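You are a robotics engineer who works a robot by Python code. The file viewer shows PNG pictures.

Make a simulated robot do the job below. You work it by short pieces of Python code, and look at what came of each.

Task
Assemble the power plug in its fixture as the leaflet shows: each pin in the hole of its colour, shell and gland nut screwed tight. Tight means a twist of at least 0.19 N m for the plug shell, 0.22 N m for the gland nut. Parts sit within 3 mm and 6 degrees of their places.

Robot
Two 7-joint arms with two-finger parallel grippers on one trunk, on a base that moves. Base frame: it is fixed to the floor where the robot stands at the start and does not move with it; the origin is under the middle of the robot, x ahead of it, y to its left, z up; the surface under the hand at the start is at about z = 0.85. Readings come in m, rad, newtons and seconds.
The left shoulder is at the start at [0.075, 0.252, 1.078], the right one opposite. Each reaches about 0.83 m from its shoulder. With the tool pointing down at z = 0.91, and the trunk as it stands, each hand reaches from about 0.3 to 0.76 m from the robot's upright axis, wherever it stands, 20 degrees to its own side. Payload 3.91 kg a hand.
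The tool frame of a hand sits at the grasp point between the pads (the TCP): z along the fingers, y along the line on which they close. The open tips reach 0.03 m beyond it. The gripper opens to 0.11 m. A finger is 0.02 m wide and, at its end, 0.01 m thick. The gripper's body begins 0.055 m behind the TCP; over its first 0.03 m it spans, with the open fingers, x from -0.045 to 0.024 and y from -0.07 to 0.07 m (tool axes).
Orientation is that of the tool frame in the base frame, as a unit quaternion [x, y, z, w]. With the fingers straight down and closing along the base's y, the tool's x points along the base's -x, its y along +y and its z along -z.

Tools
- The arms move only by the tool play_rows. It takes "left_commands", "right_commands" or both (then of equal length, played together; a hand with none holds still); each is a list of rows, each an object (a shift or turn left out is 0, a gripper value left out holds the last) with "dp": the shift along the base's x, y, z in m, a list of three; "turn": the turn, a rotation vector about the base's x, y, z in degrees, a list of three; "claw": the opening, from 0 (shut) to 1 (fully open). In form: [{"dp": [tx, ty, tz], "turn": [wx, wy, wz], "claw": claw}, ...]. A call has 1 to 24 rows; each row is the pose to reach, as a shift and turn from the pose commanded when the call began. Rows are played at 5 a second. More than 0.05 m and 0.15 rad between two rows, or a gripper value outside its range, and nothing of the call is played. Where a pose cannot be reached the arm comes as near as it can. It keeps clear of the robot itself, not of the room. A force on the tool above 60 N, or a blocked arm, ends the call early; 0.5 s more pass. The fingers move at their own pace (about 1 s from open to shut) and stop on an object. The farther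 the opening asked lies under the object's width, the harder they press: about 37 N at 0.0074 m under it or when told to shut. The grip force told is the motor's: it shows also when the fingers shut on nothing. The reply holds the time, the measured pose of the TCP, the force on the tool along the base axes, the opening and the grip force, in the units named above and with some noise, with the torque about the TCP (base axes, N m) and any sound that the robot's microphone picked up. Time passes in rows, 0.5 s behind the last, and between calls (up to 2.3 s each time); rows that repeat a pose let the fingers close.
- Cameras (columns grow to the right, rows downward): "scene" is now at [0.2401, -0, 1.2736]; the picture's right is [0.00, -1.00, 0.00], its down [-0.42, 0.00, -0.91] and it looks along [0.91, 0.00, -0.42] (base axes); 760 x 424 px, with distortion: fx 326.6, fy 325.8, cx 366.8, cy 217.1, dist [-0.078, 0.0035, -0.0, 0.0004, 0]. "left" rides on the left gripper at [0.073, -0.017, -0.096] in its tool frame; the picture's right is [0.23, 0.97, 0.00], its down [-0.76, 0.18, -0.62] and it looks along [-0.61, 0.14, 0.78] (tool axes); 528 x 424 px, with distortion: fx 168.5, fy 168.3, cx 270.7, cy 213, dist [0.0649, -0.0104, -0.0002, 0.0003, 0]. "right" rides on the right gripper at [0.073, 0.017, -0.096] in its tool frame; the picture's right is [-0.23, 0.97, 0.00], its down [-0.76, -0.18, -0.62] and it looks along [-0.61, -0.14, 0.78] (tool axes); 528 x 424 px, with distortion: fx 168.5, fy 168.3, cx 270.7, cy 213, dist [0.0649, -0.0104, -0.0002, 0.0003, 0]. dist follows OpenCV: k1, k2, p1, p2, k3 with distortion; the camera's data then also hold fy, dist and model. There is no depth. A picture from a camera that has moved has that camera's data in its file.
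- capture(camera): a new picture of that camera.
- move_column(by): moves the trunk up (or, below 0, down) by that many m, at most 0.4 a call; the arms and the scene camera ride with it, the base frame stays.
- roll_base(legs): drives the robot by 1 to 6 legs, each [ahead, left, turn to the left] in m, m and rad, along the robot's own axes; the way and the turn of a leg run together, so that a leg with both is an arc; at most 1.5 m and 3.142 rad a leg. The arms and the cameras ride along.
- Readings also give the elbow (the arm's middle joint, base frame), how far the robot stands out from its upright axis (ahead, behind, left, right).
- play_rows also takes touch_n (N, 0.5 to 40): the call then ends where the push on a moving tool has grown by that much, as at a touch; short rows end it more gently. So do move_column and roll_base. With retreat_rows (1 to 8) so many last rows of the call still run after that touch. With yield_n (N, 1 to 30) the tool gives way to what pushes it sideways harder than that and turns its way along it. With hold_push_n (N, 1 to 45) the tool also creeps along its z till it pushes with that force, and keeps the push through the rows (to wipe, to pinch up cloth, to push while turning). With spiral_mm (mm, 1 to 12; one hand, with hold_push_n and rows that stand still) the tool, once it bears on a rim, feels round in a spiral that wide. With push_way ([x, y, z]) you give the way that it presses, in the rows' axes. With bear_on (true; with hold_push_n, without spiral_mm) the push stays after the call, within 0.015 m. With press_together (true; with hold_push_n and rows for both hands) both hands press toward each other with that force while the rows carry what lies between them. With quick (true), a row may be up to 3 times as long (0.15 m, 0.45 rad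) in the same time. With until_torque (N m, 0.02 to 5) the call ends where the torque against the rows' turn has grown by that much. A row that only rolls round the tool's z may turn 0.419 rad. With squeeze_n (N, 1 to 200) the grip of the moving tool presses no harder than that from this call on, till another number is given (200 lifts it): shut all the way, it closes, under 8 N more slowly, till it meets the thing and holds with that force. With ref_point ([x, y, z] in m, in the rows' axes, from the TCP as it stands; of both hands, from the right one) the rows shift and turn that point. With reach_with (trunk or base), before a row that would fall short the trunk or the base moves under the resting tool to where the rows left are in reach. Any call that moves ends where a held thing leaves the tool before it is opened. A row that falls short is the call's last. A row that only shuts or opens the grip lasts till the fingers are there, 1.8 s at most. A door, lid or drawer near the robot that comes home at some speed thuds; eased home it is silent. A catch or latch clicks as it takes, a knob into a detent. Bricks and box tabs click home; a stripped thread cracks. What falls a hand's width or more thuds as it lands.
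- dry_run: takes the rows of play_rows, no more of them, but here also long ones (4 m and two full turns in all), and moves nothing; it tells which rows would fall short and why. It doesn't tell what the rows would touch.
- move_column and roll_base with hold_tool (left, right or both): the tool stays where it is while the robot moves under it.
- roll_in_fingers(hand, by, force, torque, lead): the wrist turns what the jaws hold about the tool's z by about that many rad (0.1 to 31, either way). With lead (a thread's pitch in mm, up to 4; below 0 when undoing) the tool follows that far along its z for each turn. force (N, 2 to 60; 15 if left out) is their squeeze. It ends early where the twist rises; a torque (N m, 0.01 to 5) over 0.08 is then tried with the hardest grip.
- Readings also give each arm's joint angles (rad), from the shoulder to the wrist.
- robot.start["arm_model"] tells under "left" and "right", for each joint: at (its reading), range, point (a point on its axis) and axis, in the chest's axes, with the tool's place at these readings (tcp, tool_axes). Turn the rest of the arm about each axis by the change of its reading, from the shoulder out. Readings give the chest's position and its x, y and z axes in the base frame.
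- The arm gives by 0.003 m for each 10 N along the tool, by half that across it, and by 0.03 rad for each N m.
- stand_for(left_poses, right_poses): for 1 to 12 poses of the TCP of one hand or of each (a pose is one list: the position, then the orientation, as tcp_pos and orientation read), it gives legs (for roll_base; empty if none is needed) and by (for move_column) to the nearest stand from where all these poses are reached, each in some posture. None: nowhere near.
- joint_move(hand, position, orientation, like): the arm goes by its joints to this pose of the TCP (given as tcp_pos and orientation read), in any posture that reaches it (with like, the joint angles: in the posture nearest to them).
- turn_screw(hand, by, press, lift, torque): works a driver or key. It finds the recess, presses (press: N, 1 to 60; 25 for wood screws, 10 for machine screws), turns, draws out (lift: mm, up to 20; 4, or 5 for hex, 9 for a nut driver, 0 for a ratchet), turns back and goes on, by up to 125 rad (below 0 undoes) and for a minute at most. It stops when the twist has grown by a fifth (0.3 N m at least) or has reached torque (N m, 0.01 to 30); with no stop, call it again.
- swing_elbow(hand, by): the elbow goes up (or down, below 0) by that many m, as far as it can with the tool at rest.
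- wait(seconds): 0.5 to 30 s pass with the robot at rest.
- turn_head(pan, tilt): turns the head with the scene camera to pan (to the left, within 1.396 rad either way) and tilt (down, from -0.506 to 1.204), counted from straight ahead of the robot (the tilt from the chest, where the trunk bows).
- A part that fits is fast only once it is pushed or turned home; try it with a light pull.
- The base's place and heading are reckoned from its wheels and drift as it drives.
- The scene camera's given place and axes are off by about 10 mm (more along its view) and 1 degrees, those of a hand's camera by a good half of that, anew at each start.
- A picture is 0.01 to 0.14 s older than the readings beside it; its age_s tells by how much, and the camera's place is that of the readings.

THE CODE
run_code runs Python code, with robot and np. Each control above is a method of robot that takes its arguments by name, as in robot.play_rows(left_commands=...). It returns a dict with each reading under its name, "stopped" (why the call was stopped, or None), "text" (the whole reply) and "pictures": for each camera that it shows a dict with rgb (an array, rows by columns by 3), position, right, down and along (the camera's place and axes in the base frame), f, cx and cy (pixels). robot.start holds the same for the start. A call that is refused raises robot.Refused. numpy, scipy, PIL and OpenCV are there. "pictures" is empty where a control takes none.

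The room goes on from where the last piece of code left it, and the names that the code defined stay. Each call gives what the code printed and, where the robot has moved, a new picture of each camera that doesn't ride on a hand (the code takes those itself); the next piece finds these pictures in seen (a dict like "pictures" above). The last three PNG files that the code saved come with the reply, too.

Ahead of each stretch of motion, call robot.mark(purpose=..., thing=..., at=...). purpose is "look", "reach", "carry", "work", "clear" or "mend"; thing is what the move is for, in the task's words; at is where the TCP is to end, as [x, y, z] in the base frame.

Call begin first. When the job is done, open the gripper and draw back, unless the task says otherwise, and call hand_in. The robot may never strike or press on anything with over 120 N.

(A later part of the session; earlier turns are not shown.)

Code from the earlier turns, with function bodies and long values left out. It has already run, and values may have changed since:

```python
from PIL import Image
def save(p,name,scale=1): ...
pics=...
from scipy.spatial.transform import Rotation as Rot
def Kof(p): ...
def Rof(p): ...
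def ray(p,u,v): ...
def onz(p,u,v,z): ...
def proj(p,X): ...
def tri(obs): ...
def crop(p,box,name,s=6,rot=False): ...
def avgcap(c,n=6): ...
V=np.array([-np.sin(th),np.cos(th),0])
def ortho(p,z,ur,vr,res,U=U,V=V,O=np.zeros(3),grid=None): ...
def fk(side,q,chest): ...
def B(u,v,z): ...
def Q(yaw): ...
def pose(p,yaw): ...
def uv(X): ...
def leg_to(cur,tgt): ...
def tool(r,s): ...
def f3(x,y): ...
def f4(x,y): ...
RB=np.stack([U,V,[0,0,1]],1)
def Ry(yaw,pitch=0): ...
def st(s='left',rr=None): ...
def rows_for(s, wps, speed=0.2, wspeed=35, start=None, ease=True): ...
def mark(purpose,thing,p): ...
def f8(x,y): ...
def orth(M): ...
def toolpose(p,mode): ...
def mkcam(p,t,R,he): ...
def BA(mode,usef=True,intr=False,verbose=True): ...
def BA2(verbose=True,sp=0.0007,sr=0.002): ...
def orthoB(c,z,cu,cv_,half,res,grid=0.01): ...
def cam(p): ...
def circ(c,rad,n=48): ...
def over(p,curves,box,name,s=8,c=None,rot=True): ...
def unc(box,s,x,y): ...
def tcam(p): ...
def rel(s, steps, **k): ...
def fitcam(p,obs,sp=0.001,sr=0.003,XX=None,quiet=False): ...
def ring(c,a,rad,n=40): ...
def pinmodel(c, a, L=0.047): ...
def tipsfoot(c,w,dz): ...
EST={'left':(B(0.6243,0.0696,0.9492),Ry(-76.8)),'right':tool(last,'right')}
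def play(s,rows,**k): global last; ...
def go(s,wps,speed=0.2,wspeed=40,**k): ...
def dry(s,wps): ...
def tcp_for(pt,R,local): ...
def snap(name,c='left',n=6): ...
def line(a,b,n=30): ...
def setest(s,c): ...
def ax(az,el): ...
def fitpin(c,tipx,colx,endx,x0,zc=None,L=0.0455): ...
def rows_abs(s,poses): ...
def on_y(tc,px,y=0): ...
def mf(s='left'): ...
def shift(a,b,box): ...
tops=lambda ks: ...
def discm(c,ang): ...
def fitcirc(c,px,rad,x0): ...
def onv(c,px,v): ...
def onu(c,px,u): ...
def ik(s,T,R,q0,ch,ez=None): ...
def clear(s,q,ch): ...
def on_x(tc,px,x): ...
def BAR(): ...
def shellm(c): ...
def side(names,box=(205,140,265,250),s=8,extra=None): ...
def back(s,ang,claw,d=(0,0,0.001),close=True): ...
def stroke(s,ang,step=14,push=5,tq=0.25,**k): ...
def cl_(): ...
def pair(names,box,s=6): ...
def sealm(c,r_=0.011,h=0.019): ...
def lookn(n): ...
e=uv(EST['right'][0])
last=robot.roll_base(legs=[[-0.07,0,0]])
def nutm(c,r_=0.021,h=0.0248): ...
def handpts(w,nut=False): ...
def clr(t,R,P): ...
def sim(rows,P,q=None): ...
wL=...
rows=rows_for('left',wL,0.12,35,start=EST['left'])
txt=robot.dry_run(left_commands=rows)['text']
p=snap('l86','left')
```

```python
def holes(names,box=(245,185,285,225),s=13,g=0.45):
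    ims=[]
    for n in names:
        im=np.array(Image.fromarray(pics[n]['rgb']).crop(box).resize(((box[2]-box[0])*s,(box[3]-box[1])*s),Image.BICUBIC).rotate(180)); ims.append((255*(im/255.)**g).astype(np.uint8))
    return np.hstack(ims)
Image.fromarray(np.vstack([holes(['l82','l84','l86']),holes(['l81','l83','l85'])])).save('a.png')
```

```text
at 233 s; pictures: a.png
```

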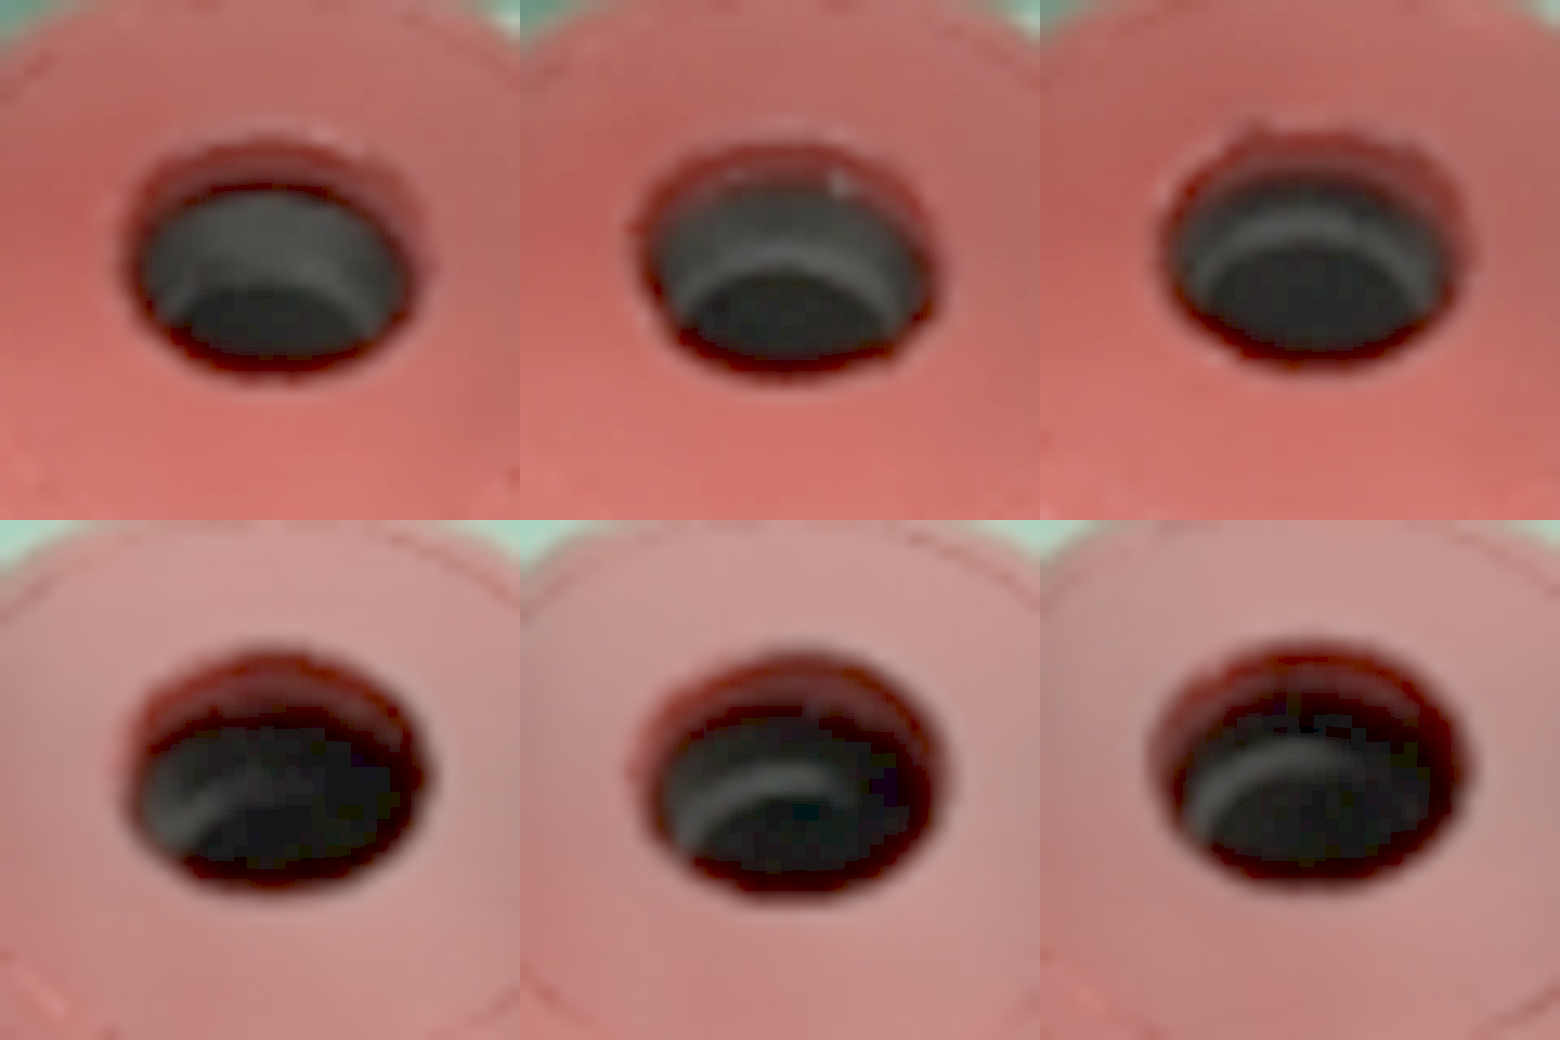

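```python
back('left',230,0.46,d=(-0.0002,0,0.0012))
assert last['stopped'] is None and 0.038<last['left_gripper_width']<0.042
p=snap('l87','left')
stroke('left',160,step=7,push=5,tq=0.14,squeeze_n=22)
if not last['stopped']: stroke('left',70,step=6,push=5,tq=0.14)
p=snap('l88','left'); crop(p,(0,0,528,300),'b.png',3,True); Image.fromarray(holes(['l86','l87','l88'])).save('a.png')
```

```text
t=237.9 left uvz [0.62   0.0674 1.0319] ypr [24.68 -0.12 -0.11] F [ 0.3 -0.3  0.4] T [-0.    0.04 -0.04] w 0.04 g 13.5 stop None
   q [1.391, 0.684, -1.318, 2.215, 1.389, -1.752, 1.916] elbow [0.564 0.367 1.17 ] chest [ 0.2796 -0.0716  1.2581] {"left joints allow a turn about the tool's z of": [4.887, -1.047]}
   est [0.62   0.0667 1.0349] [25.02  0.05  0.1 ]
t=243.1 left uvz [0.6202 0.0659 1.0328] ypr [-135.09   -0.02    0.11] F [-0.6  0.6  6.2] T [0.02 0.05 0.01] w 0.0397 g 21.5 stop None
   q [1.48, 0.696, -1.419, 2.213, 1.419, -1.677, -0.857] elbow [0.563 0.371 1.194] chest [ 0.2793 -0.0716  1.2581] {"left joints allow a turn about the tool's z of": [2.094, -3.84]}
   est [0.6202 0.0659 1.0328] [-135.09   -0.02    0.11]
t=246.0 left uvz [0.6201 0.066  1.0324] ypr [155.18   0.2    0.15] F [0.8 0.9 5.2] T [0.04 0.02 0.05] w 0.0397 g 21.4 stop None
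   q [1.513, 0.702, -1.457, 2.213, 1.431, -1.648, -2.075] elbow [0.568 0.37  1.202] chest [ 0.2793 -0.0716  1.2581] {"left joints allow a turn about the tool's z of": [0.873, -5.061]}
   est [0.6201 0.066  1.0324] [155.18   0.2    0.15]
at 246 s; pictures: scene, b.png, a.png
```

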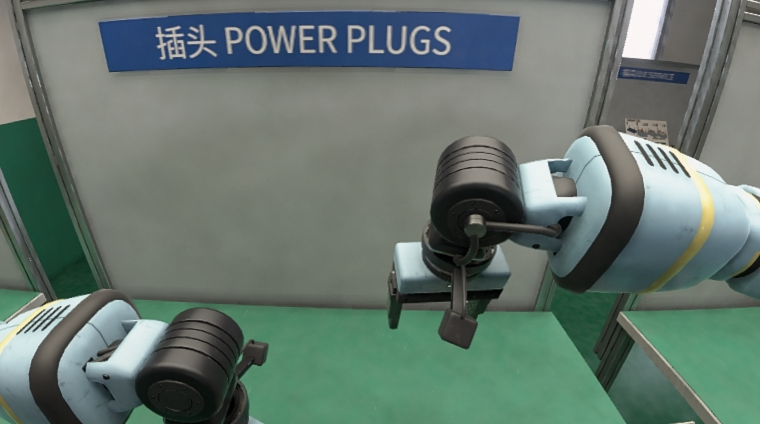

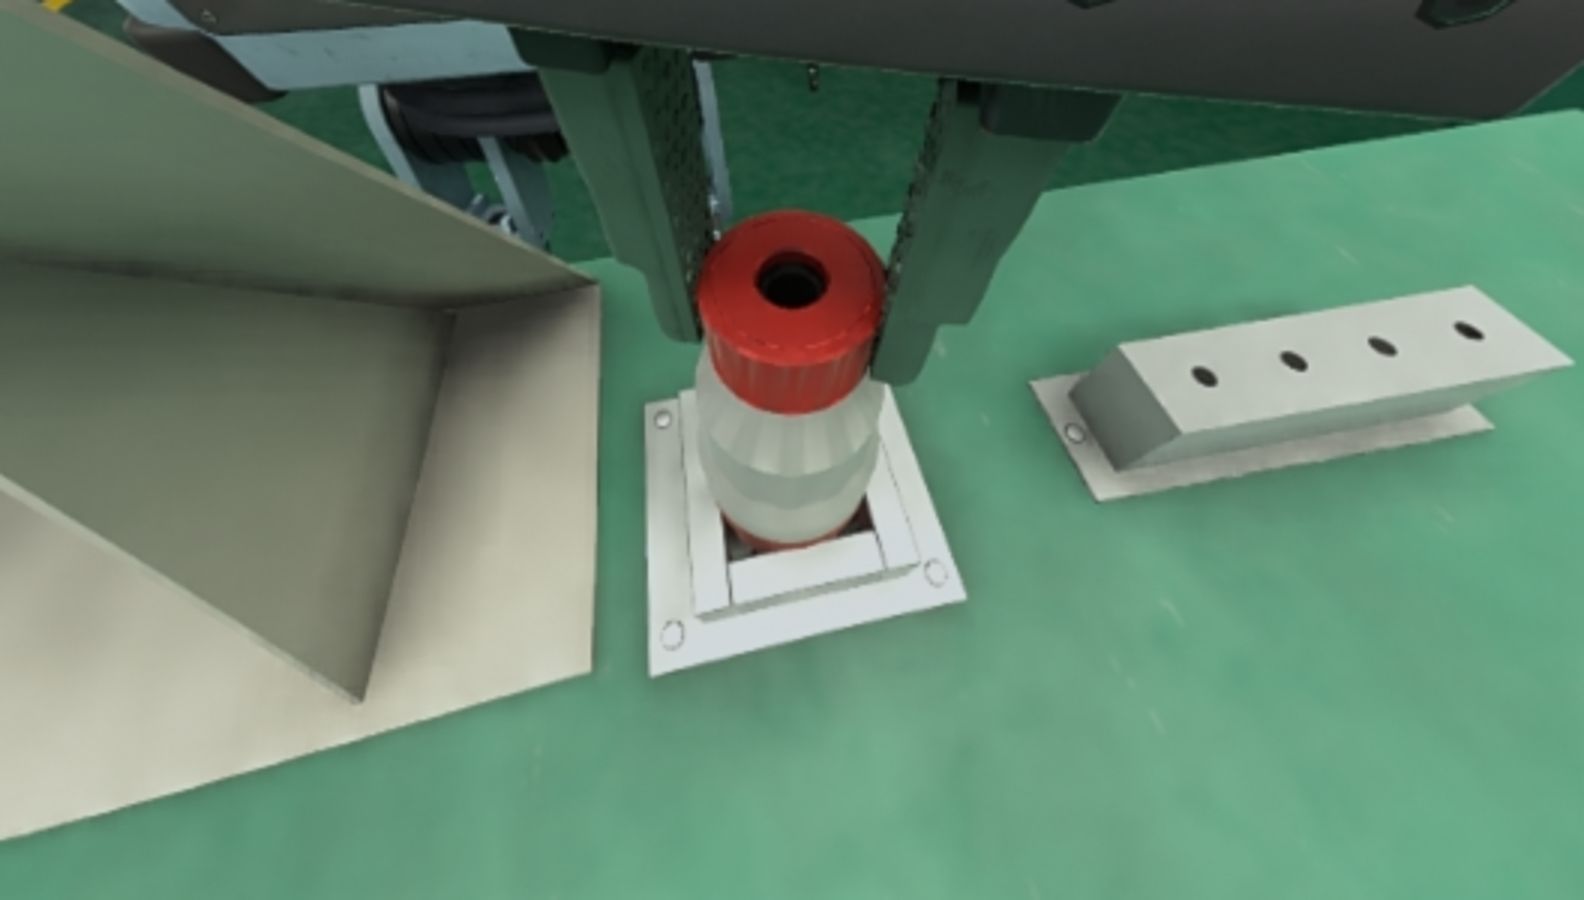

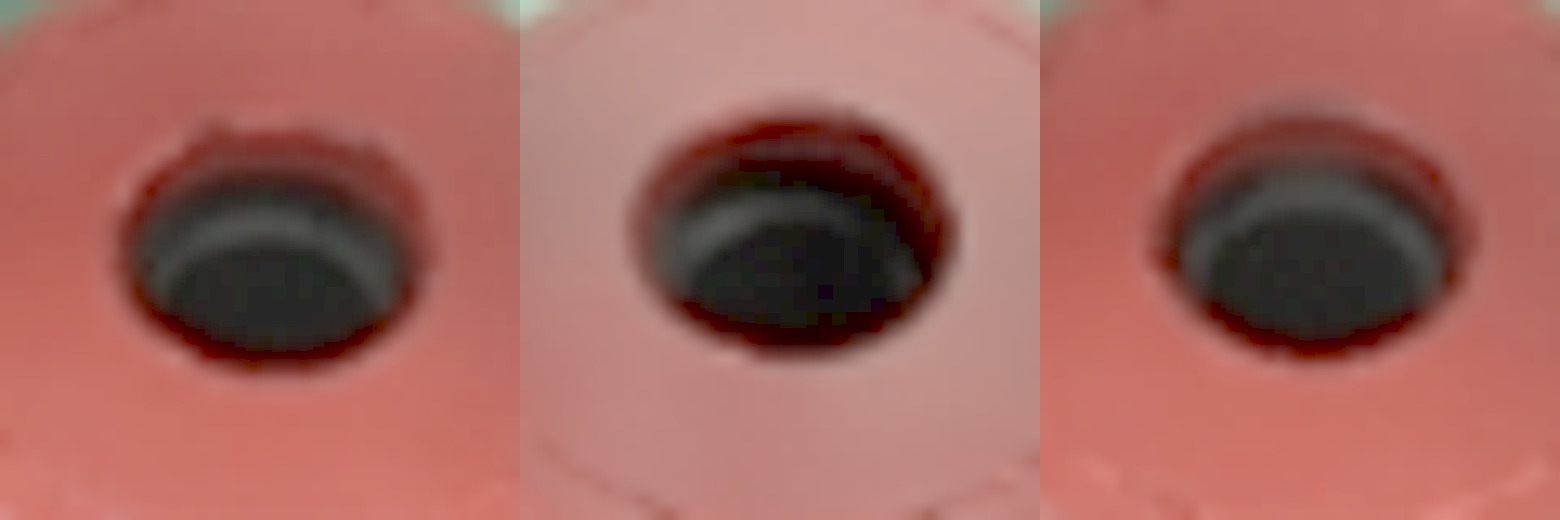

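```python
back('left',230,0.46,d=(0.0,0.0003,0.002))
assert last['stopped'] is None and 0.038<last['left_gripper_width']<0.042
p=snap('l89','left')
stroke('left',160,step=7,push=5,tq=0.14)
if not last['stopped'] and last['left_wrist_torque'][2]<0.12: stroke('left',70,step=6,push=5,tq=0.14)
p=snap('l90','left'); crop(p,(0,0,528,300),'b.png',3,True); Image.fromarray(holes(['l88','l89','l90'])).save('a.png')
```

```text
t=250.1 left uvz [0.6201 0.0683 1.033 ] ypr [24.91 -0.23  0.12] F [-0.2  0.9  0.2] T [-0.    0.07  0.  ] w 0.0409 g 19.8 stop None
   q [1.384, 0.682, -1.309, 2.217, 1.384, -1.763, 1.92] elbow [0.562 0.366 1.171] chest [ 0.2794 -0.0723  1.2584] {"left joints allow a turn about the tool's z of": [4.887, -1.047]}
   est [0.6201 0.0663 1.0344] [25.18  0.2   0.15]
t=255.3 left uvz [0.6192 0.0665 1.0313] ypr [-134.51    0.08    0.24] F [ 0.4 -1.2  3.8] T [-0.06  0.06  0.1 ] w 0.0409 g 20.0 stop None
   q [1.475, 0.698, -1.412, 2.218, 1.414, -1.677, -0.85] elbow [0.566 0.37  1.192] chest [ 0.2792 -0.0726  1.2584] {"left joints allow a turn about the tool's z of": [2.094, -3.84]}
   est [0.6192 0.0665 1.0313] [-134.51    0.08    0.24]
t=256.5 left uvz [0.6191 0.0668 1.0312] ypr [-145.23    0.09    0.35] F [ 0.6 -0.  -0.7] T [ 0.07  0.   -0.03] w 0.0409 g 20.0 stop stopped in row 4 (left hand): the torque grew by the amount asked; the commanded pose is now the measured one
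   q [1.478, 0.698, -1.417, 2.22, 1.415, -1.676, -1.033] elbow [0.568 0.372 1.193] chest [ 0.2795 -0.0721  1.2583] {"left joints allow a turn about the tool's z of": [1.92, -4.014], 'stopped in row 4 (left hand)': 'the torque grew by the amount asked; the commanded pose is now the measured one'}
   est [0.6191 0.0668 1.0312] [-145.23    0.09    0.35]
at 256 s; pictures: scene, b.png, a.png
```

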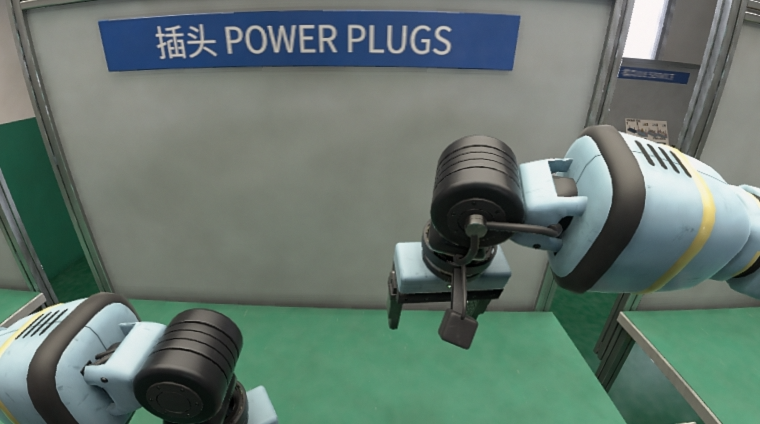

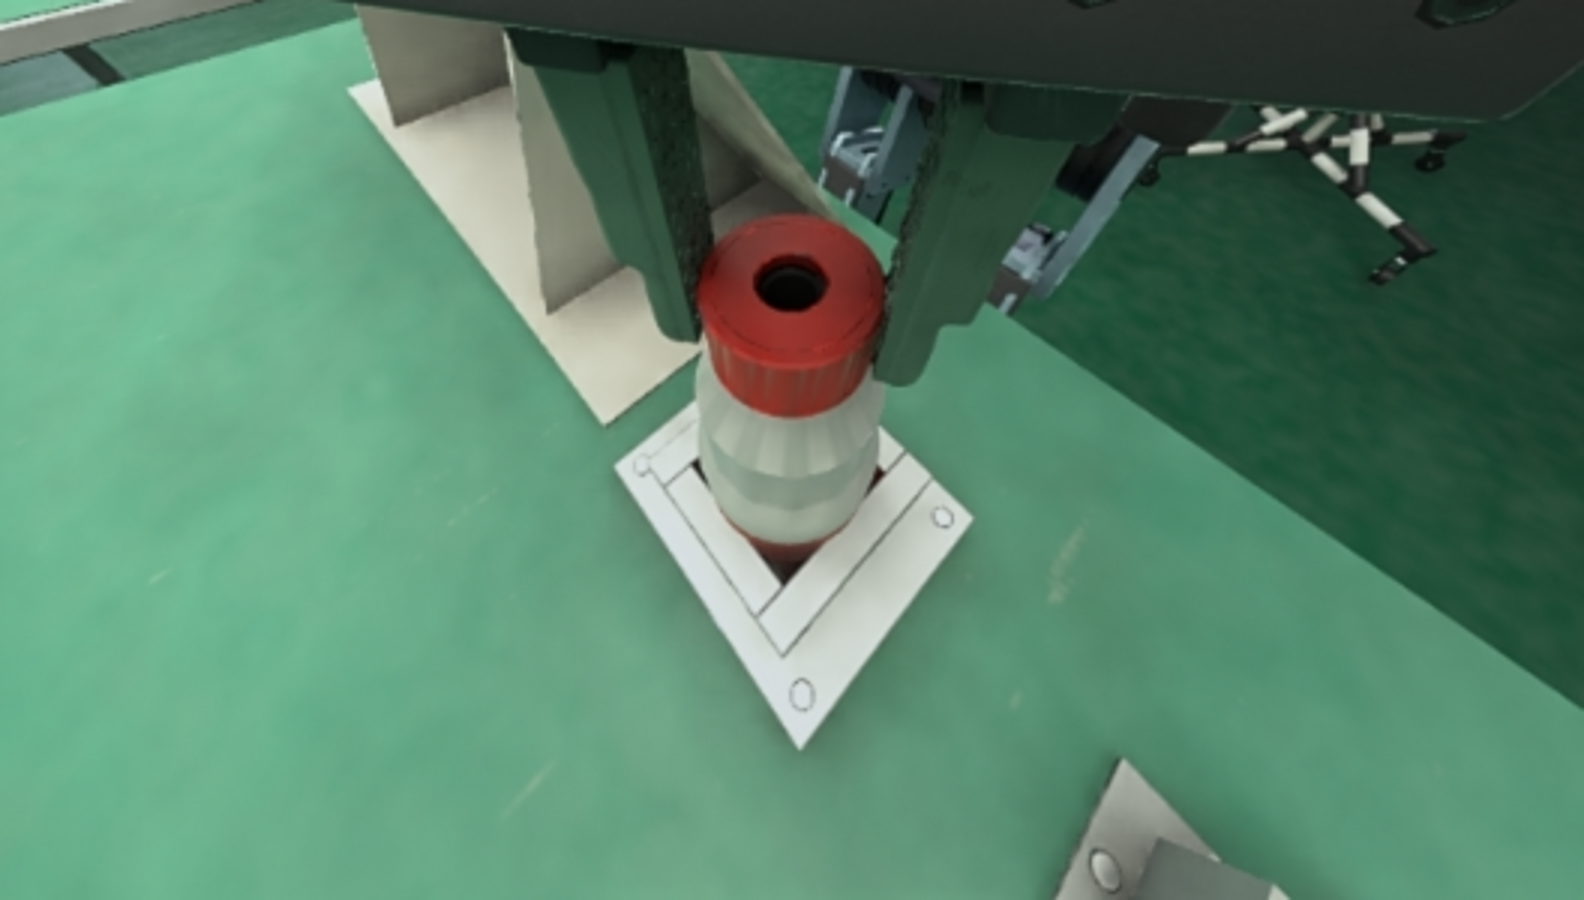

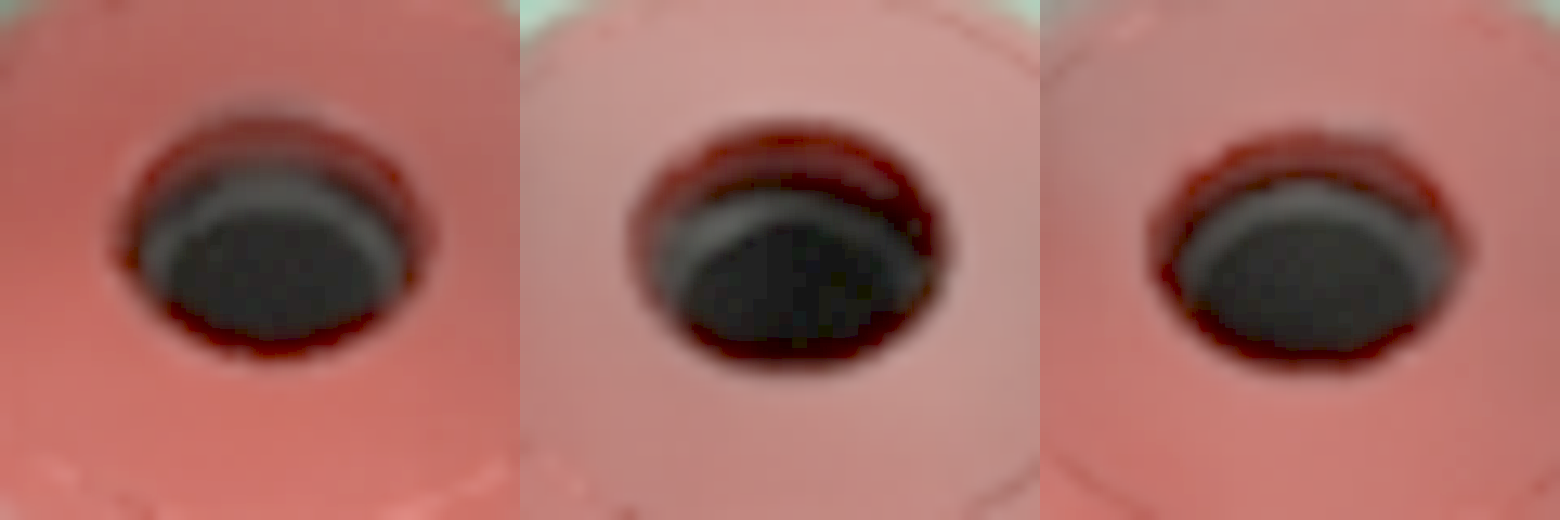

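```python
play('left',[{'turn':[0,0,-float(a)]} for a in (1.2,2.4,3.5,4.5)],until_torque=0.4)
print(last['left_wrist_torque'], [l for l in last['text'].split('\n') if 'sound' in l or 'heard' in l or 'crack' in l])
p=snap('l91','left'); pair(['l90','l91'],(215,95,315,235))
```

```text
t=257.6 left uvz [0.6193 0.0662 1.0312] ypr [-149.02   -0.01    0.34] F [-1.3  0.2  1. ] T [0.   0.   0.35] w 0.0409 g 19.8 stop None
   q [1.48, 0.698, -1.419, 2.217, 1.417, -1.674, -1.101] elbow [0.566 0.371 1.194] chest [ 0.2793 -0.0723  1.2584] {"left joints allow a turn about the tool's z of": [1.92, -4.189]}
   est [0.6191 0.0668 1.0312] [-149.73    0.09    0.35]
[0.0, 0.0, 0.35] []
at 258 s; pictures: scene, t.png
```

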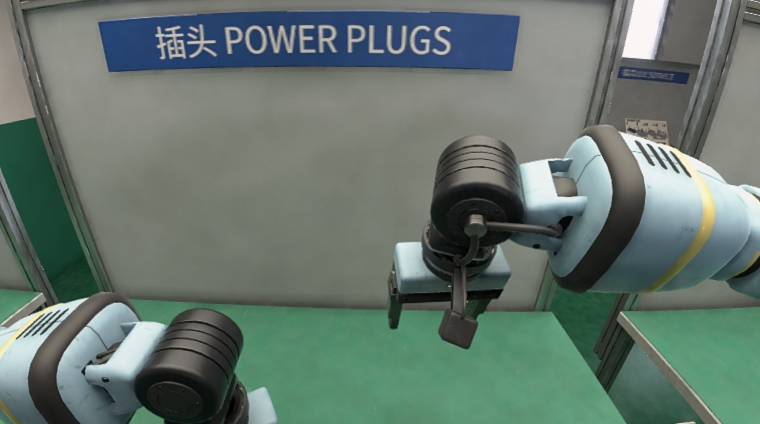

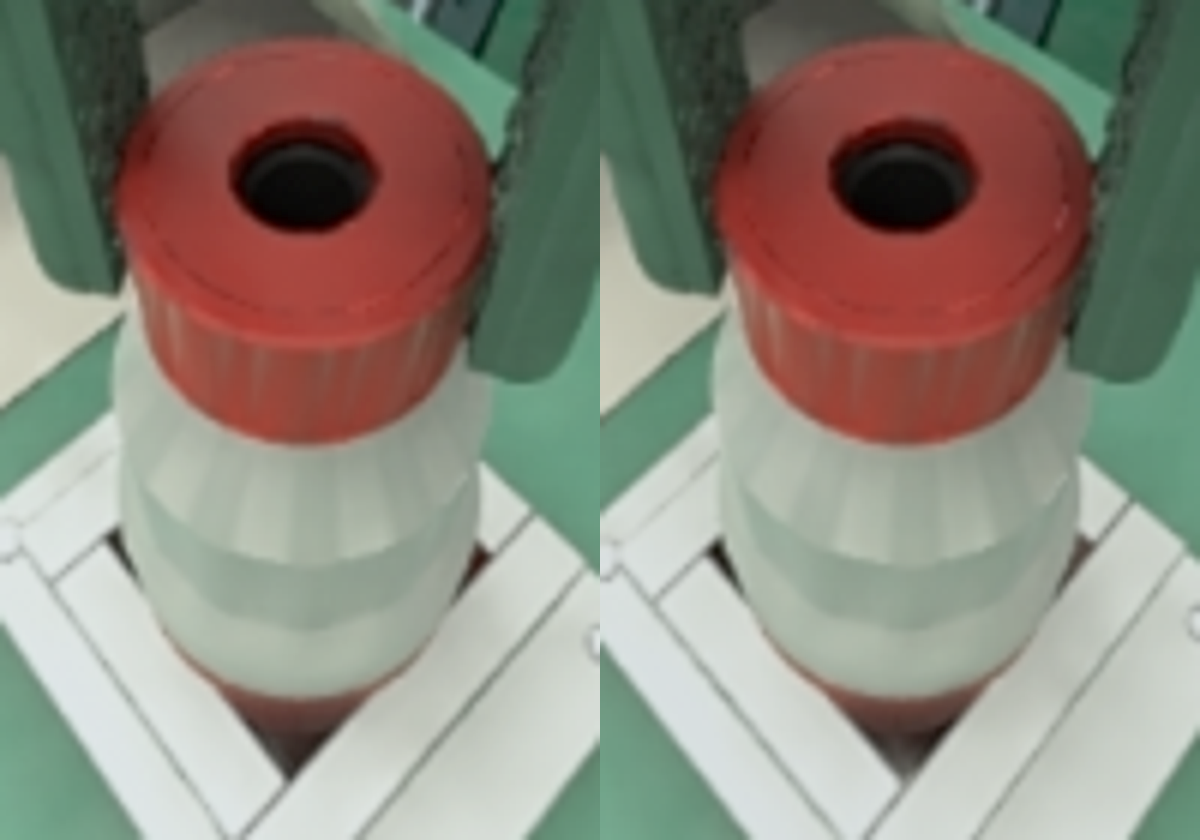

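```python
last=robot.wait(seconds=0.5); st('left')
assert last['left_wrist_torque'][2]>0.27
e=uv(EST['left'][0])
wL=[(tuple(e+[0,0,0.04]),None,0.6),((0.635,0.13,1.085),Ry(-135,12),0.75),((0.665,0.23,1.065),Ry(-112,30),0.8)]
rows=rows_for('left',wL,0.17,40,start=EST['left'])
for r_ in rows: r_['claw']=max(r_['claw'],0.6)
rows=[{'claw':0.6}]+rows
txt=robot.dry_run(left_commands=rows)['text']; print(len(rows),txt); sim(rows,handpts(0.066))
assert 'every row' in txt
mark('clear','gland nut',wL[-1][0]); play('left',rows)
p=snap('l92','left'); crop(p,(0,0,528,300),'a.png',3,True)
```

```text
t=258.1 left uvz [0.6193 0.0662 1.0312] ypr [-149.36    0.11    0.23] F [-1.3  0.1  0.3] T [-0.02 -0.    0.24] w 0.0409 g 19.7 stop None
   q [1.48, 0.698, -1.419, 2.218, 1.417, -1.674, -1.105] elbow [0.566 0.371 1.194] chest [ 0.2793 -0.0723  1.2584] {'left_mean force': [-0.55, -0.17, -0.36], 'right_mean force': [-0.07, -0.14, -0.32]}
Traceback (most recent call last):
  File "code132", line 2, in <module>
    assert last['left_wrist_torque'][2]>0.27
           ^^^^^^^^^^^^^^^^^^^^^^^^^^^^^^^^^
AssertionError
at 258 s; pictures: scene
```

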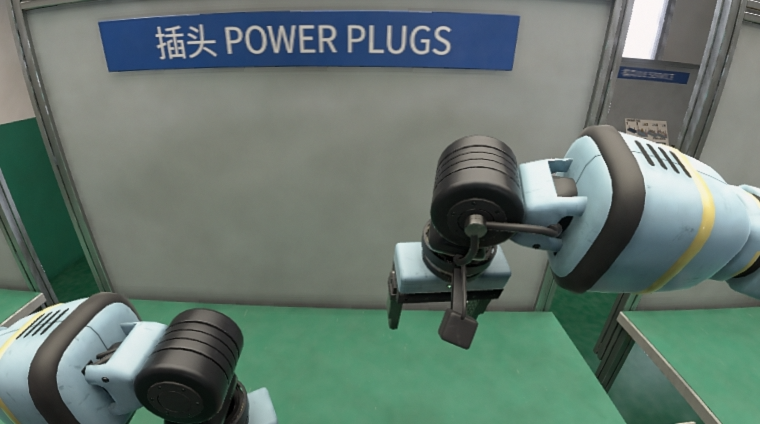

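```python
play('left',[{'turn':[0,0,-float(a)]} for a in (0.7,1.4,2.0)],until_torque=0.25)
print([l for l in last['text'].split('\n') if 'sound' in l or 'heard' in l or 'crack' in l])
p=snap('l92','left'); pair(['l91','l92'],(215,95,315,235))
last=robot.wait(seconds=0.5); st('left')
```

```text
t=258.8 left uvz [0.6194 0.0661 1.0312] ypr [-150.97    0.11    0.34] F [-0.2  0.9  0.5] T [ 0.01 -0.02  0.32] w 0.0409 g 20.4 stop None
   q [1.482, 0.698, -1.419, 2.217, 1.417, -1.674, -1.134] elbow [0.569 0.369 1.196] chest [ 0.2793 -0.0723  1.2584] {"left joints allow a turn about the tool's z of": [1.745, -4.189]}
   est [0.6191 0.0668 1.0312] [-151.73    0.09    0.35]
[]
t=259.3 left uvz [0.6194 0.0661 1.0312] ypr [-151.2    -0.      0.23] F [0.7 0.  0.6] T [ 0.   -0.02  0.23] w 0.0409 g 19.8 stop None
   q [1.482, 0.698, -1.421, 2.218, 1.417, -1.672, -1.138] elbow [0.569 0.369 1.196] chest [ 0.2793 -0.0723  1.2584] {'left_mean force': [-0.78, -0.22, 0.18], 'right_mean force': [-0.12, 0.31, -0.32]}
at 259 s; pictures: scene, t.png
```

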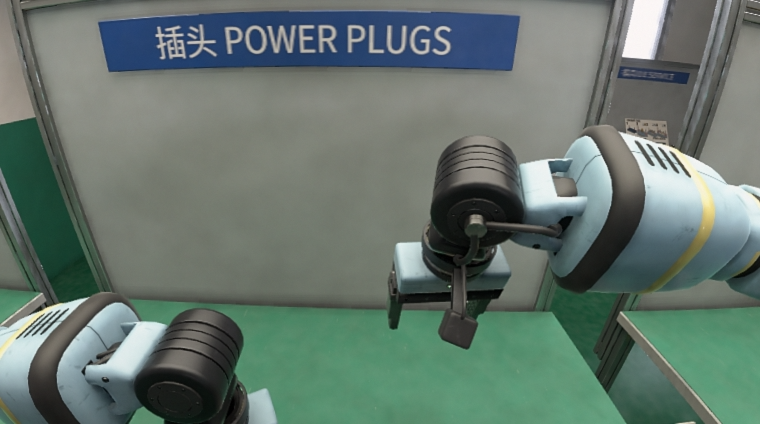

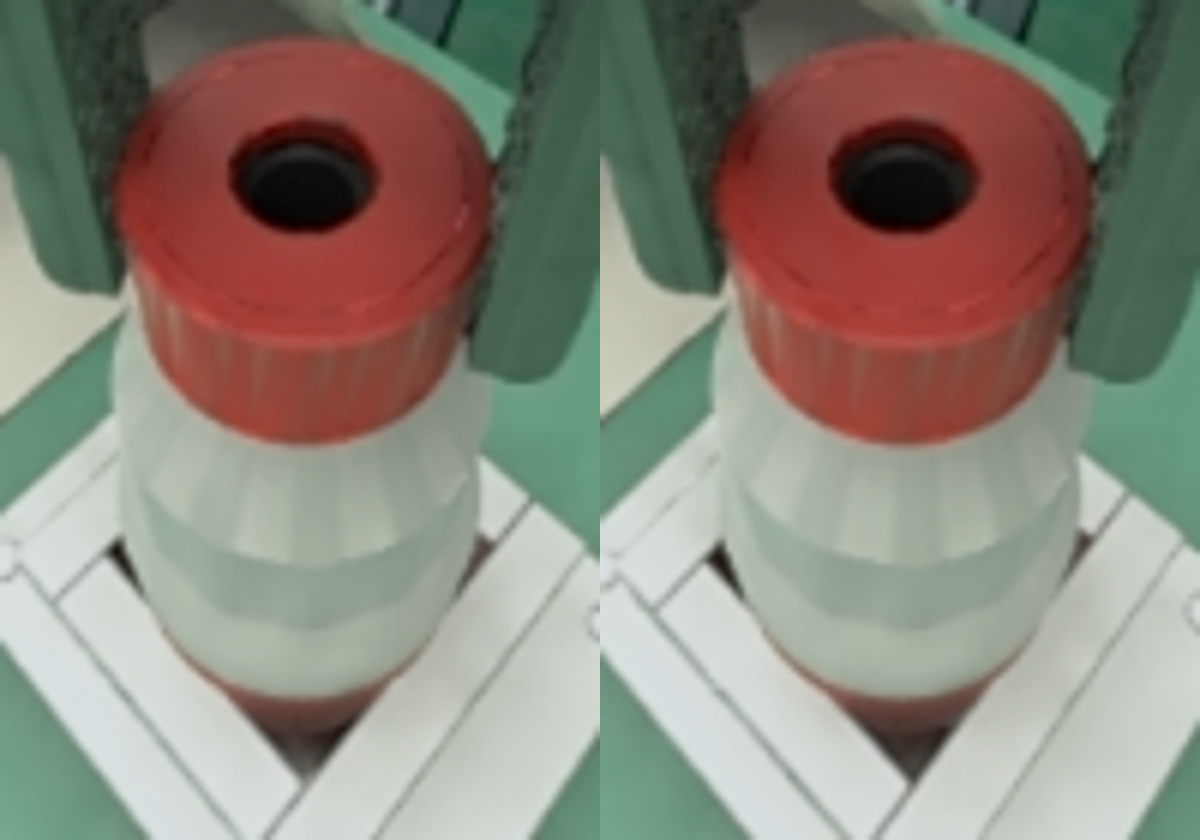

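```python
p=snap('l93','left')
from scipy.ndimage import map_coordinates
def unwrap(n,rz,ang=np.radians(np.linspace(-65,65,521))):
    p=pics[n]; c=tcam(p); out=[]
    for r_,z in rz:
        P=np.stack([r_*np.cos(ang)+0.0003,r_*np.sin(ang),np.full_like(ang,z)],1); q=proj(c,P)
        out.append(np.stack([map_coordinates(p['rgb'][...,k].astype(float),[q[:,1],q[:,0]],order=3) for k in range(3)],1))
    return np.array(out)
nutrz=[(0.0207,z) for z in np.linspace(0.013,0.03,30)]
conerz=[(r_,z) for r_,z in zip(np.linspace(0.021,0.028,30),np.linspace(0.044,0.057,30))]
ribrz=[(0.028,z) for z in np.linspace(0.06,0.08,30)]
ims=[];S={}
for n in ('l90','l91','l92','l93'):
    U=[unwrap(n,x) for x in (nutrz,conerz,ribrz)]; S[n]=[u[3:-5].mean((0,2)) for u in U]
    ims.append(np.vstack([np.clip((u.mean(2)-u.mean())*4+128,0,255) for u in U]+[np.zeros((4,521))]))
Image.fromarray(np.vstack(ims).astype(np.uint8)).resize((521*3,376*3)).save('a.png')
from scipy.ndimage import gaussian_filter1d as gf
def sh(a,b):
    a=gf(a,2)-gf(a,25); b=gf(b,2)-gf(b,25); ks=np.arange(-32,33); cc_=[np.corrcoef(a[60:-60],np.roll(b,-k)[60:-60])[0,1] for k in ks]; return ks[np.argmax(cc_)]*0.25,round(max(cc_),2)
for a,b in (('l90','l91'),('l91','l92'),('l92','l93')): print(a,b,[sh(S[a][i],S[b][i]) for i in range(3)])
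```

```text
l90 l91 [(np.float64(0.0), np.float64(0.98)), (np.float64(-0.5), np.float64(0.98)), (np.float64(-0.5), np.float64(0.94))]
l91 l92 [(np.float64(0.0), np.float64(0.99)), (np.float64(-0.75), np.float64(0.98)), (np.float64(-0.5), np.float64(0.98))]
l92 l93 [(np.float64(0.0), np.float64(1.0)), (np.float64(-0.25), np.float64(1.0)), (np.float64(-0.25), np.float64(0.99))]
at 259 s; pictures: a.png
```

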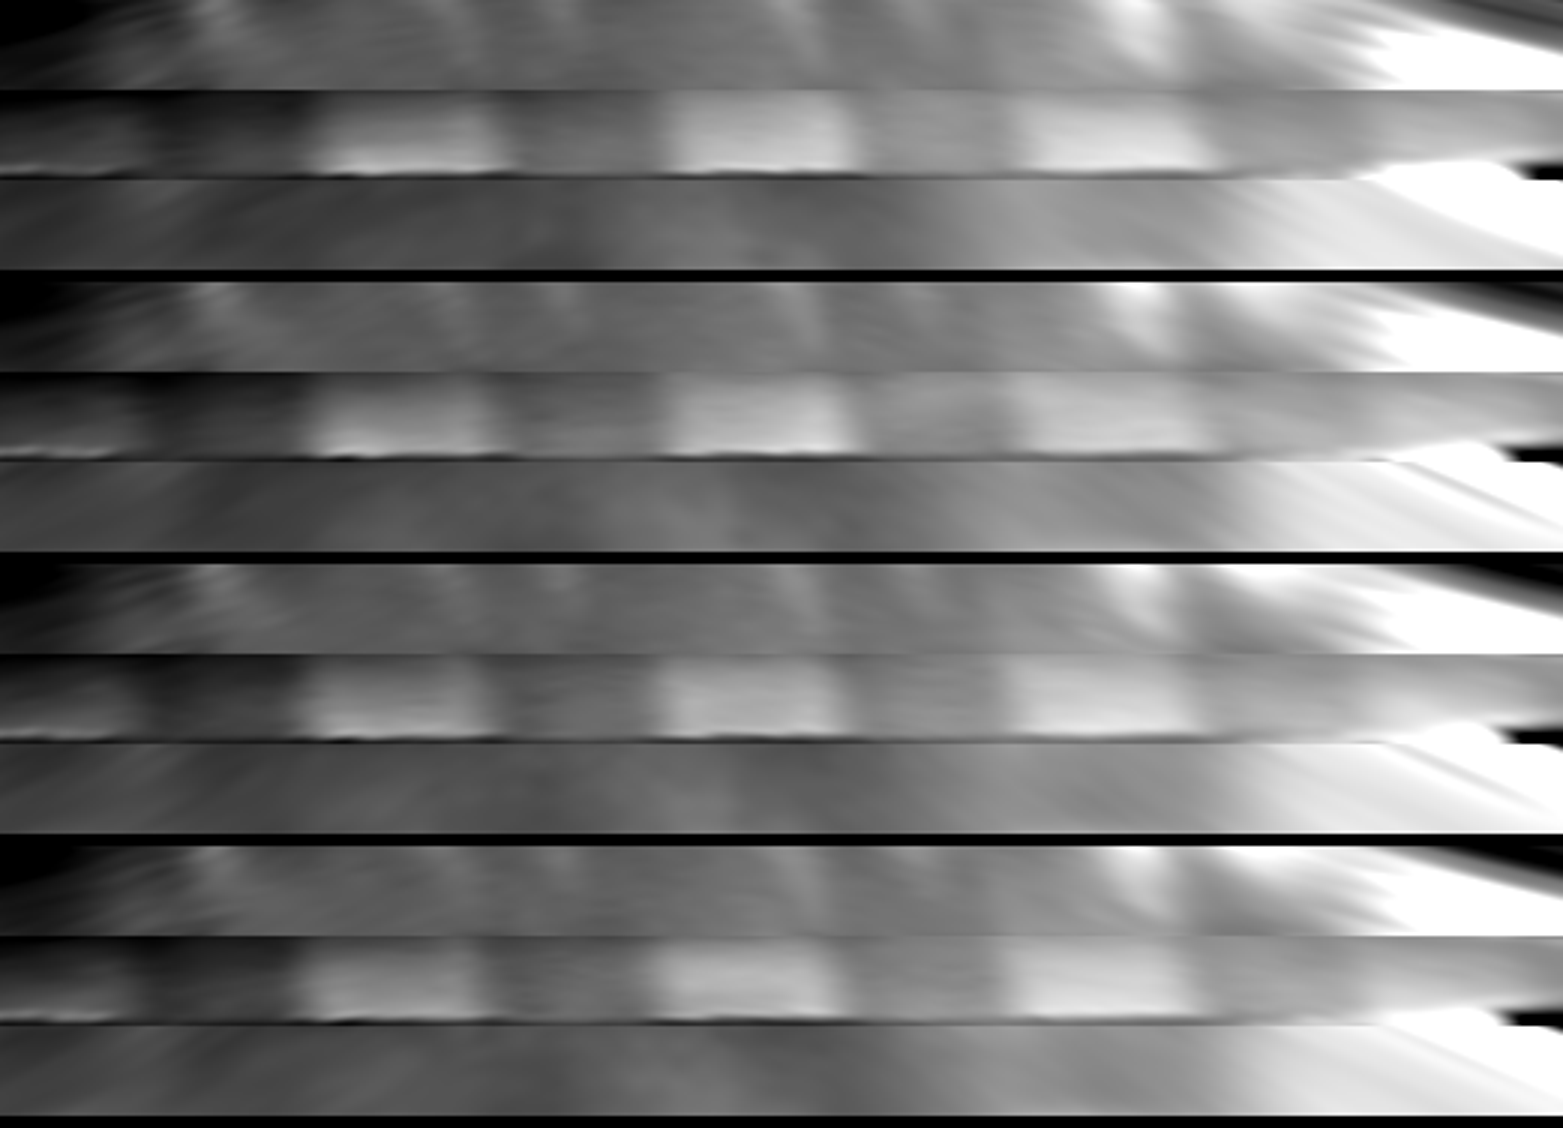

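```python
play('left',[{'turn':[0,0,-float(a)]} for a in (0.8,1.7,2.6,3.4,4.2)],until_torque=0.32)
print([l for l in last['text'].split('\n') if 'sound' in l or 'heard' in l or 'crack' in l])
p=snap('l94','left')
last=robot.wait(seconds=0.5); st('left'); p=snap('l95','left')
for n in ('l94','l95'): S[n]=[unwrap(n,x)[3:-5].mean((0,2)) for x in (nutrz,conerz,ribrz)]
for a,b in (('l93','l94'),('l94','l95')): print(a,b,[sh(S[a][i],S[b][i]) for i in range(3)])
pair(['l93','l95'],(215,95,315,235))
```

```text
Traceback (most recent call last):
  File "code135", line 1, in <module>
    play('left',[{'turn':[0,0,-float(a)]} for a in (0.8,1.7,2.6,3.4,4.2)],until_torque=0.32)
    ~~~~^^^^^^^^^^^^^^^^^^^^^^^^^^^^^^^^^^^^^^^^^^^^^^^^^^^^^^^^^^^^^^^^^^^^^^^^^^^^^^^^^^^^
  File "code28", line 5, in play
    last=robot.play_rows(**{s+'_commands':rows},**k); st(s)
                                                      ~~^^^
  File "code12", line 9, in st
    print('t=%.1f'%rr['clock'],s,'uvz',uv(t),'ypr',e.round(2),'F',(RB.T@rr[s+'_ft_force']).round(1),'T',(RB.T@rr[s+'_wrist_torque']).round(2),'w',rr[s+'_gripper_width'],'g',rr[s+'_finger_force'],'stop',rr['stopped'])
                                       ~~^^^
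  File "code9", line 2, in uv
    def uv(X): return np.array([X@U,X@V,X[2]])
                                ~^~
ValueError: matmul: Input operand 1 has a mismatch in its core dimension 0, with gufunc signature (n?,k),(k,m?)->(n?,m?) (size 521 is different from 3)
at 260 s; pictures: scene
```

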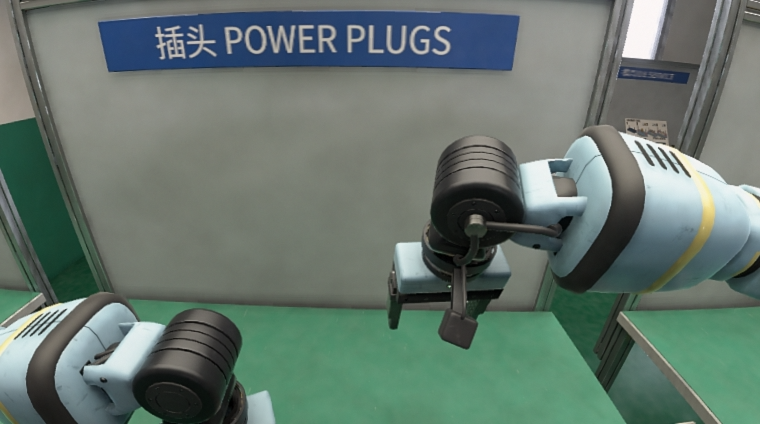

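```python
U=RB[:,0].copy(); print(U,V)
st('left'); print([l for l in last['text'].split('\n') if 'sound' in l or 'heard' in l or 'crack' in l])
if not last['stopped']: EST['left']=(EST['left'][0],Rot.from_euler('z',-4.2,degrees=True).as_matrix()@EST['left'][1])
else: EST['left']=tool(last,'left')
p=snap('l94','left')
last=robot.wait(seconds=0.5); st('left'); p=snap('l95','left')
for n in ('l94','l95'): S[n]=[unwrap(n,x)[3:-5].mean((0,2)) for x in (nutrz,conerz,ribrz)]
for a,b in (('l93','l94'),('l94','l95')): print(a,b,[sh(S[a][i],S[b][i]) for i in range(3)])
pair(['l93','l95'],(215,95,315,235))
```

```text
[ 0.8829 -0.4695  0.    ] [0.4695 0.8829 0.    ]
t=260.4 left uvz [0.6191 0.0664 1.0312] ypr [-154.98    0.12    0.34] F [ 0.2 -0.6 -1. ] T [ 0.02 -0.01  0.34] w 0.0409 g 20.0 stop None
   q [1.482, 0.702, -1.421, 2.22, 1.417, -1.669, -1.204] elbow [0.568 0.37  1.193] chest [ 0.2794 -0.0725  1.2584] {"left joints allow a turn about the tool's z of": [1.745, -4.189]}
[]
t=260.9 left uvz [0.6191 0.0664 1.0312] ypr [-155.21    0.12    0.34] F [-0.3 -0.3  0.6] T [ 0.02 -0.01  0.25] w 0.0409 g 20.1 stop None
   q [1.482, 0.7, -1.421, 2.22, 1.417, -1.67, -1.208] elbow [0.568 0.37  1.193] chest [ 0.2794 -0.0724  1.2584] {'left_mean force': [-0.47, -0.78, 0.3], 'right_mean force': [0.15, -0.07, 0.27]}
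l93 l94 [(np.float64(0.0), np.float64(0.98)), (np.float64(-0.5), np.float64(0.98)), (np.float64(-0.75), np.float64(0.9))]
l94 l95 [(np.float64(0.0), np.float64(0.97)), (np.float64(-0.25), np.float64(0.99)), (np.float64(-0.25), np.float64(0.98))]
at 261 s; pictures: scene, t.png
```

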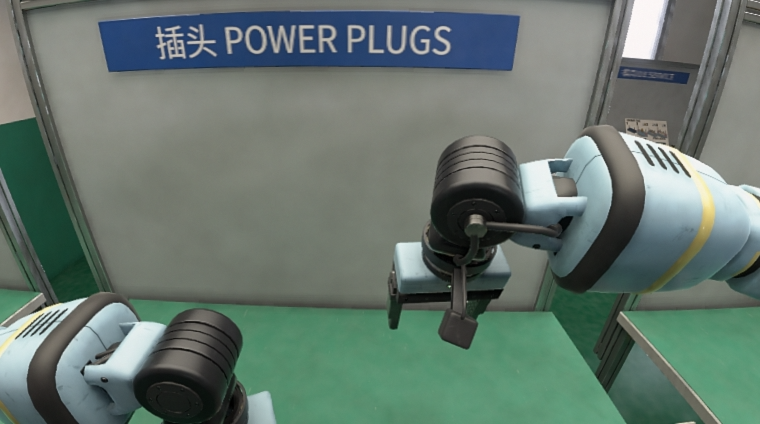

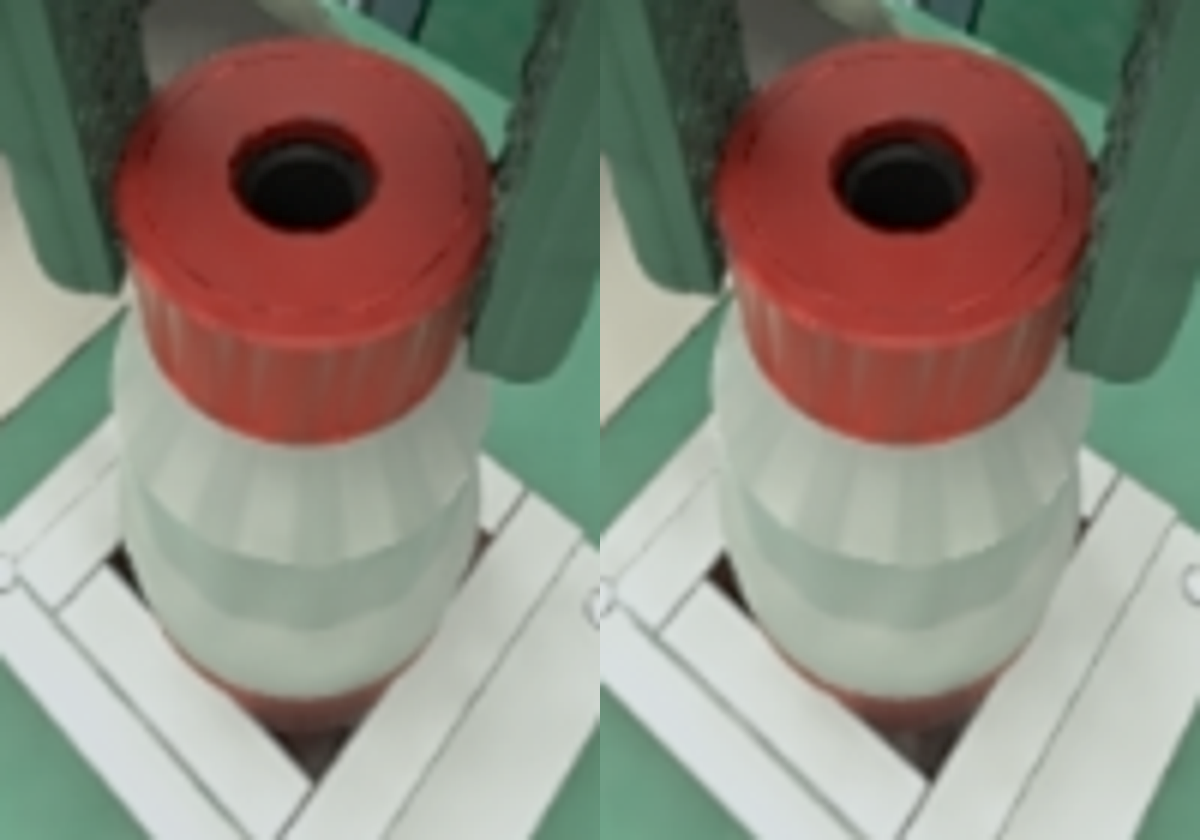

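```python
print([sh(S['l90'][i],S['l95'][i]) for i in range(3)])
e=uv(EST['left'][0])
wL=[(tuple(e+[0,0,0.04]),None,0.6),((0.62,0.13,1.082),Ry(-135,12),0.75),((0.612,0.245,1.05),Ry(-97,33),0.8)]
rows=rows_for('left',wL,0.17,40,start=EST['left'])
for r_ in rows: r_['claw']=max(r_['claw'],0.6)
rows=[{'claw':0.6}]+rows
txt=robot.dry_run(left_commands=rows)['text']; print(len(rows),txt); sim(rows[1:],handpts(0.066))
assert 'every row' in txt
mark('clear','gland nut',wL[-1][0]); play('left',rows)
p=snap('l96','left'); crop(p,(0,0,528,300),'a.png',3,True)
ims=[np.array(Image.fromarray(pics[n]['rgb']).crop((230,110,325,250)).resize((95*8,140*8),Image.BICUBIC).rotate(180)) for n in ('l76','l96')]; Image.fromarray(np.hstack(ims)).save('b.png')
```

```text
[(np.float64(0.0), np.float64(0.91)), (np.float64(-2.25), np.float64(0.97)), (np.float64(-2.25), np.float64(0.83))]
12 every row is in reach
[0.619 0.067 1.052] cam [0.678 0.113 1.148] [ 1.52  0.7  -1.39  2.23  1.47 -1.7  -1.21] 0.0 [0.018 0.158 0.009]
[0.619 0.068 1.073] cam [0.678 0.116 1.168] [ 1.55  0.7  -1.36  2.22  1.54 -1.72 -1.18] 0.0 [0.03  0.174 0.013]
[0.62  0.083 1.078] cam [0.678 0.142 1.168] [ 1.54  0.77 -1.32  2.21  1.61 -1.7  -1.14] 0.0 [0.031 0.17  0.026]
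[0.62  0.109 1.081] cam [0.676 0.178 1.165] [ 1.52  0.87 -1.29  2.2   1.67 -1.67 -1.12] 0.0 [0.035 0.161 0.054]
[0.62  0.133 1.082] cam [0.672 0.211 1.16 ] [ 1.5   0.96 -1.27  2.19  1.73 -1.64 -1.11] 0.0 [0.04  0.155 0.084]
[0.619 0.153 1.081] cam [0.663 0.241 1.152] [ 1.47  1.06 -1.25  2.19  1.77 -1.58 -1.1 ] 0.0 [0.051 0.148 0.114]
[0.618 0.173 1.078] cam [0.654 0.27  1.142] [ 1.43  1.16 -1.23  2.18  1.81 -1.51 -1.1 ] 0.0 [0.066 0.142 0.144]
[0.617 0.194 1.072] cam [0.642 0.298 1.13 ] [ 1.39  1.25 -1.23  2.17  1.86 -1.44 -1.1 ] 0.0 [0.084 0.135 0.174]
[0.615 0.214 1.065] cam [0.63  0.324 1.116] [ 1.35  1.35 -1.23  2.15  1.91 -1.35 -1.12] 0.0 [0.104 0.128 0.206]
[0.613 0.235 1.056] cam [0.616 0.348 1.1  ] [ 1.31  1.43 -1.25  2.13  1.97 -1.27 -1.15] 0.0 [0.12  0.119 0.231]
[0.612 0.245 1.05 ] cam [0.609 0.36  1.091] [ 1.29  1.47 -1.26  2.12  2.   -1.22 -1.16] 0.0 [0.128 0.113 0.243]
t=264.0 left uvz [0.6124 0.2436 1.0516] ypr [-96.82 -32.99  -0.07] F [ 0.4 -0.5 -0.9] T [ 0.01 -0.03 -0.03] w 0.0862 g 0.1 stop None
   q [1.223, 1.463, -1.183, 2.11, 1.995, -1.241, -1.155] elbow [0.363 0.508 1.234] chest [ 0.2793 -0.0723  1.2584] {"left joints allow a turn about the tool's z of": [1.745, -4.189]}
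   est [0.612 0.245 1.05 ] [-97. -33.   0.]
at 264 s; pictures: scene, a.png, b.png
```

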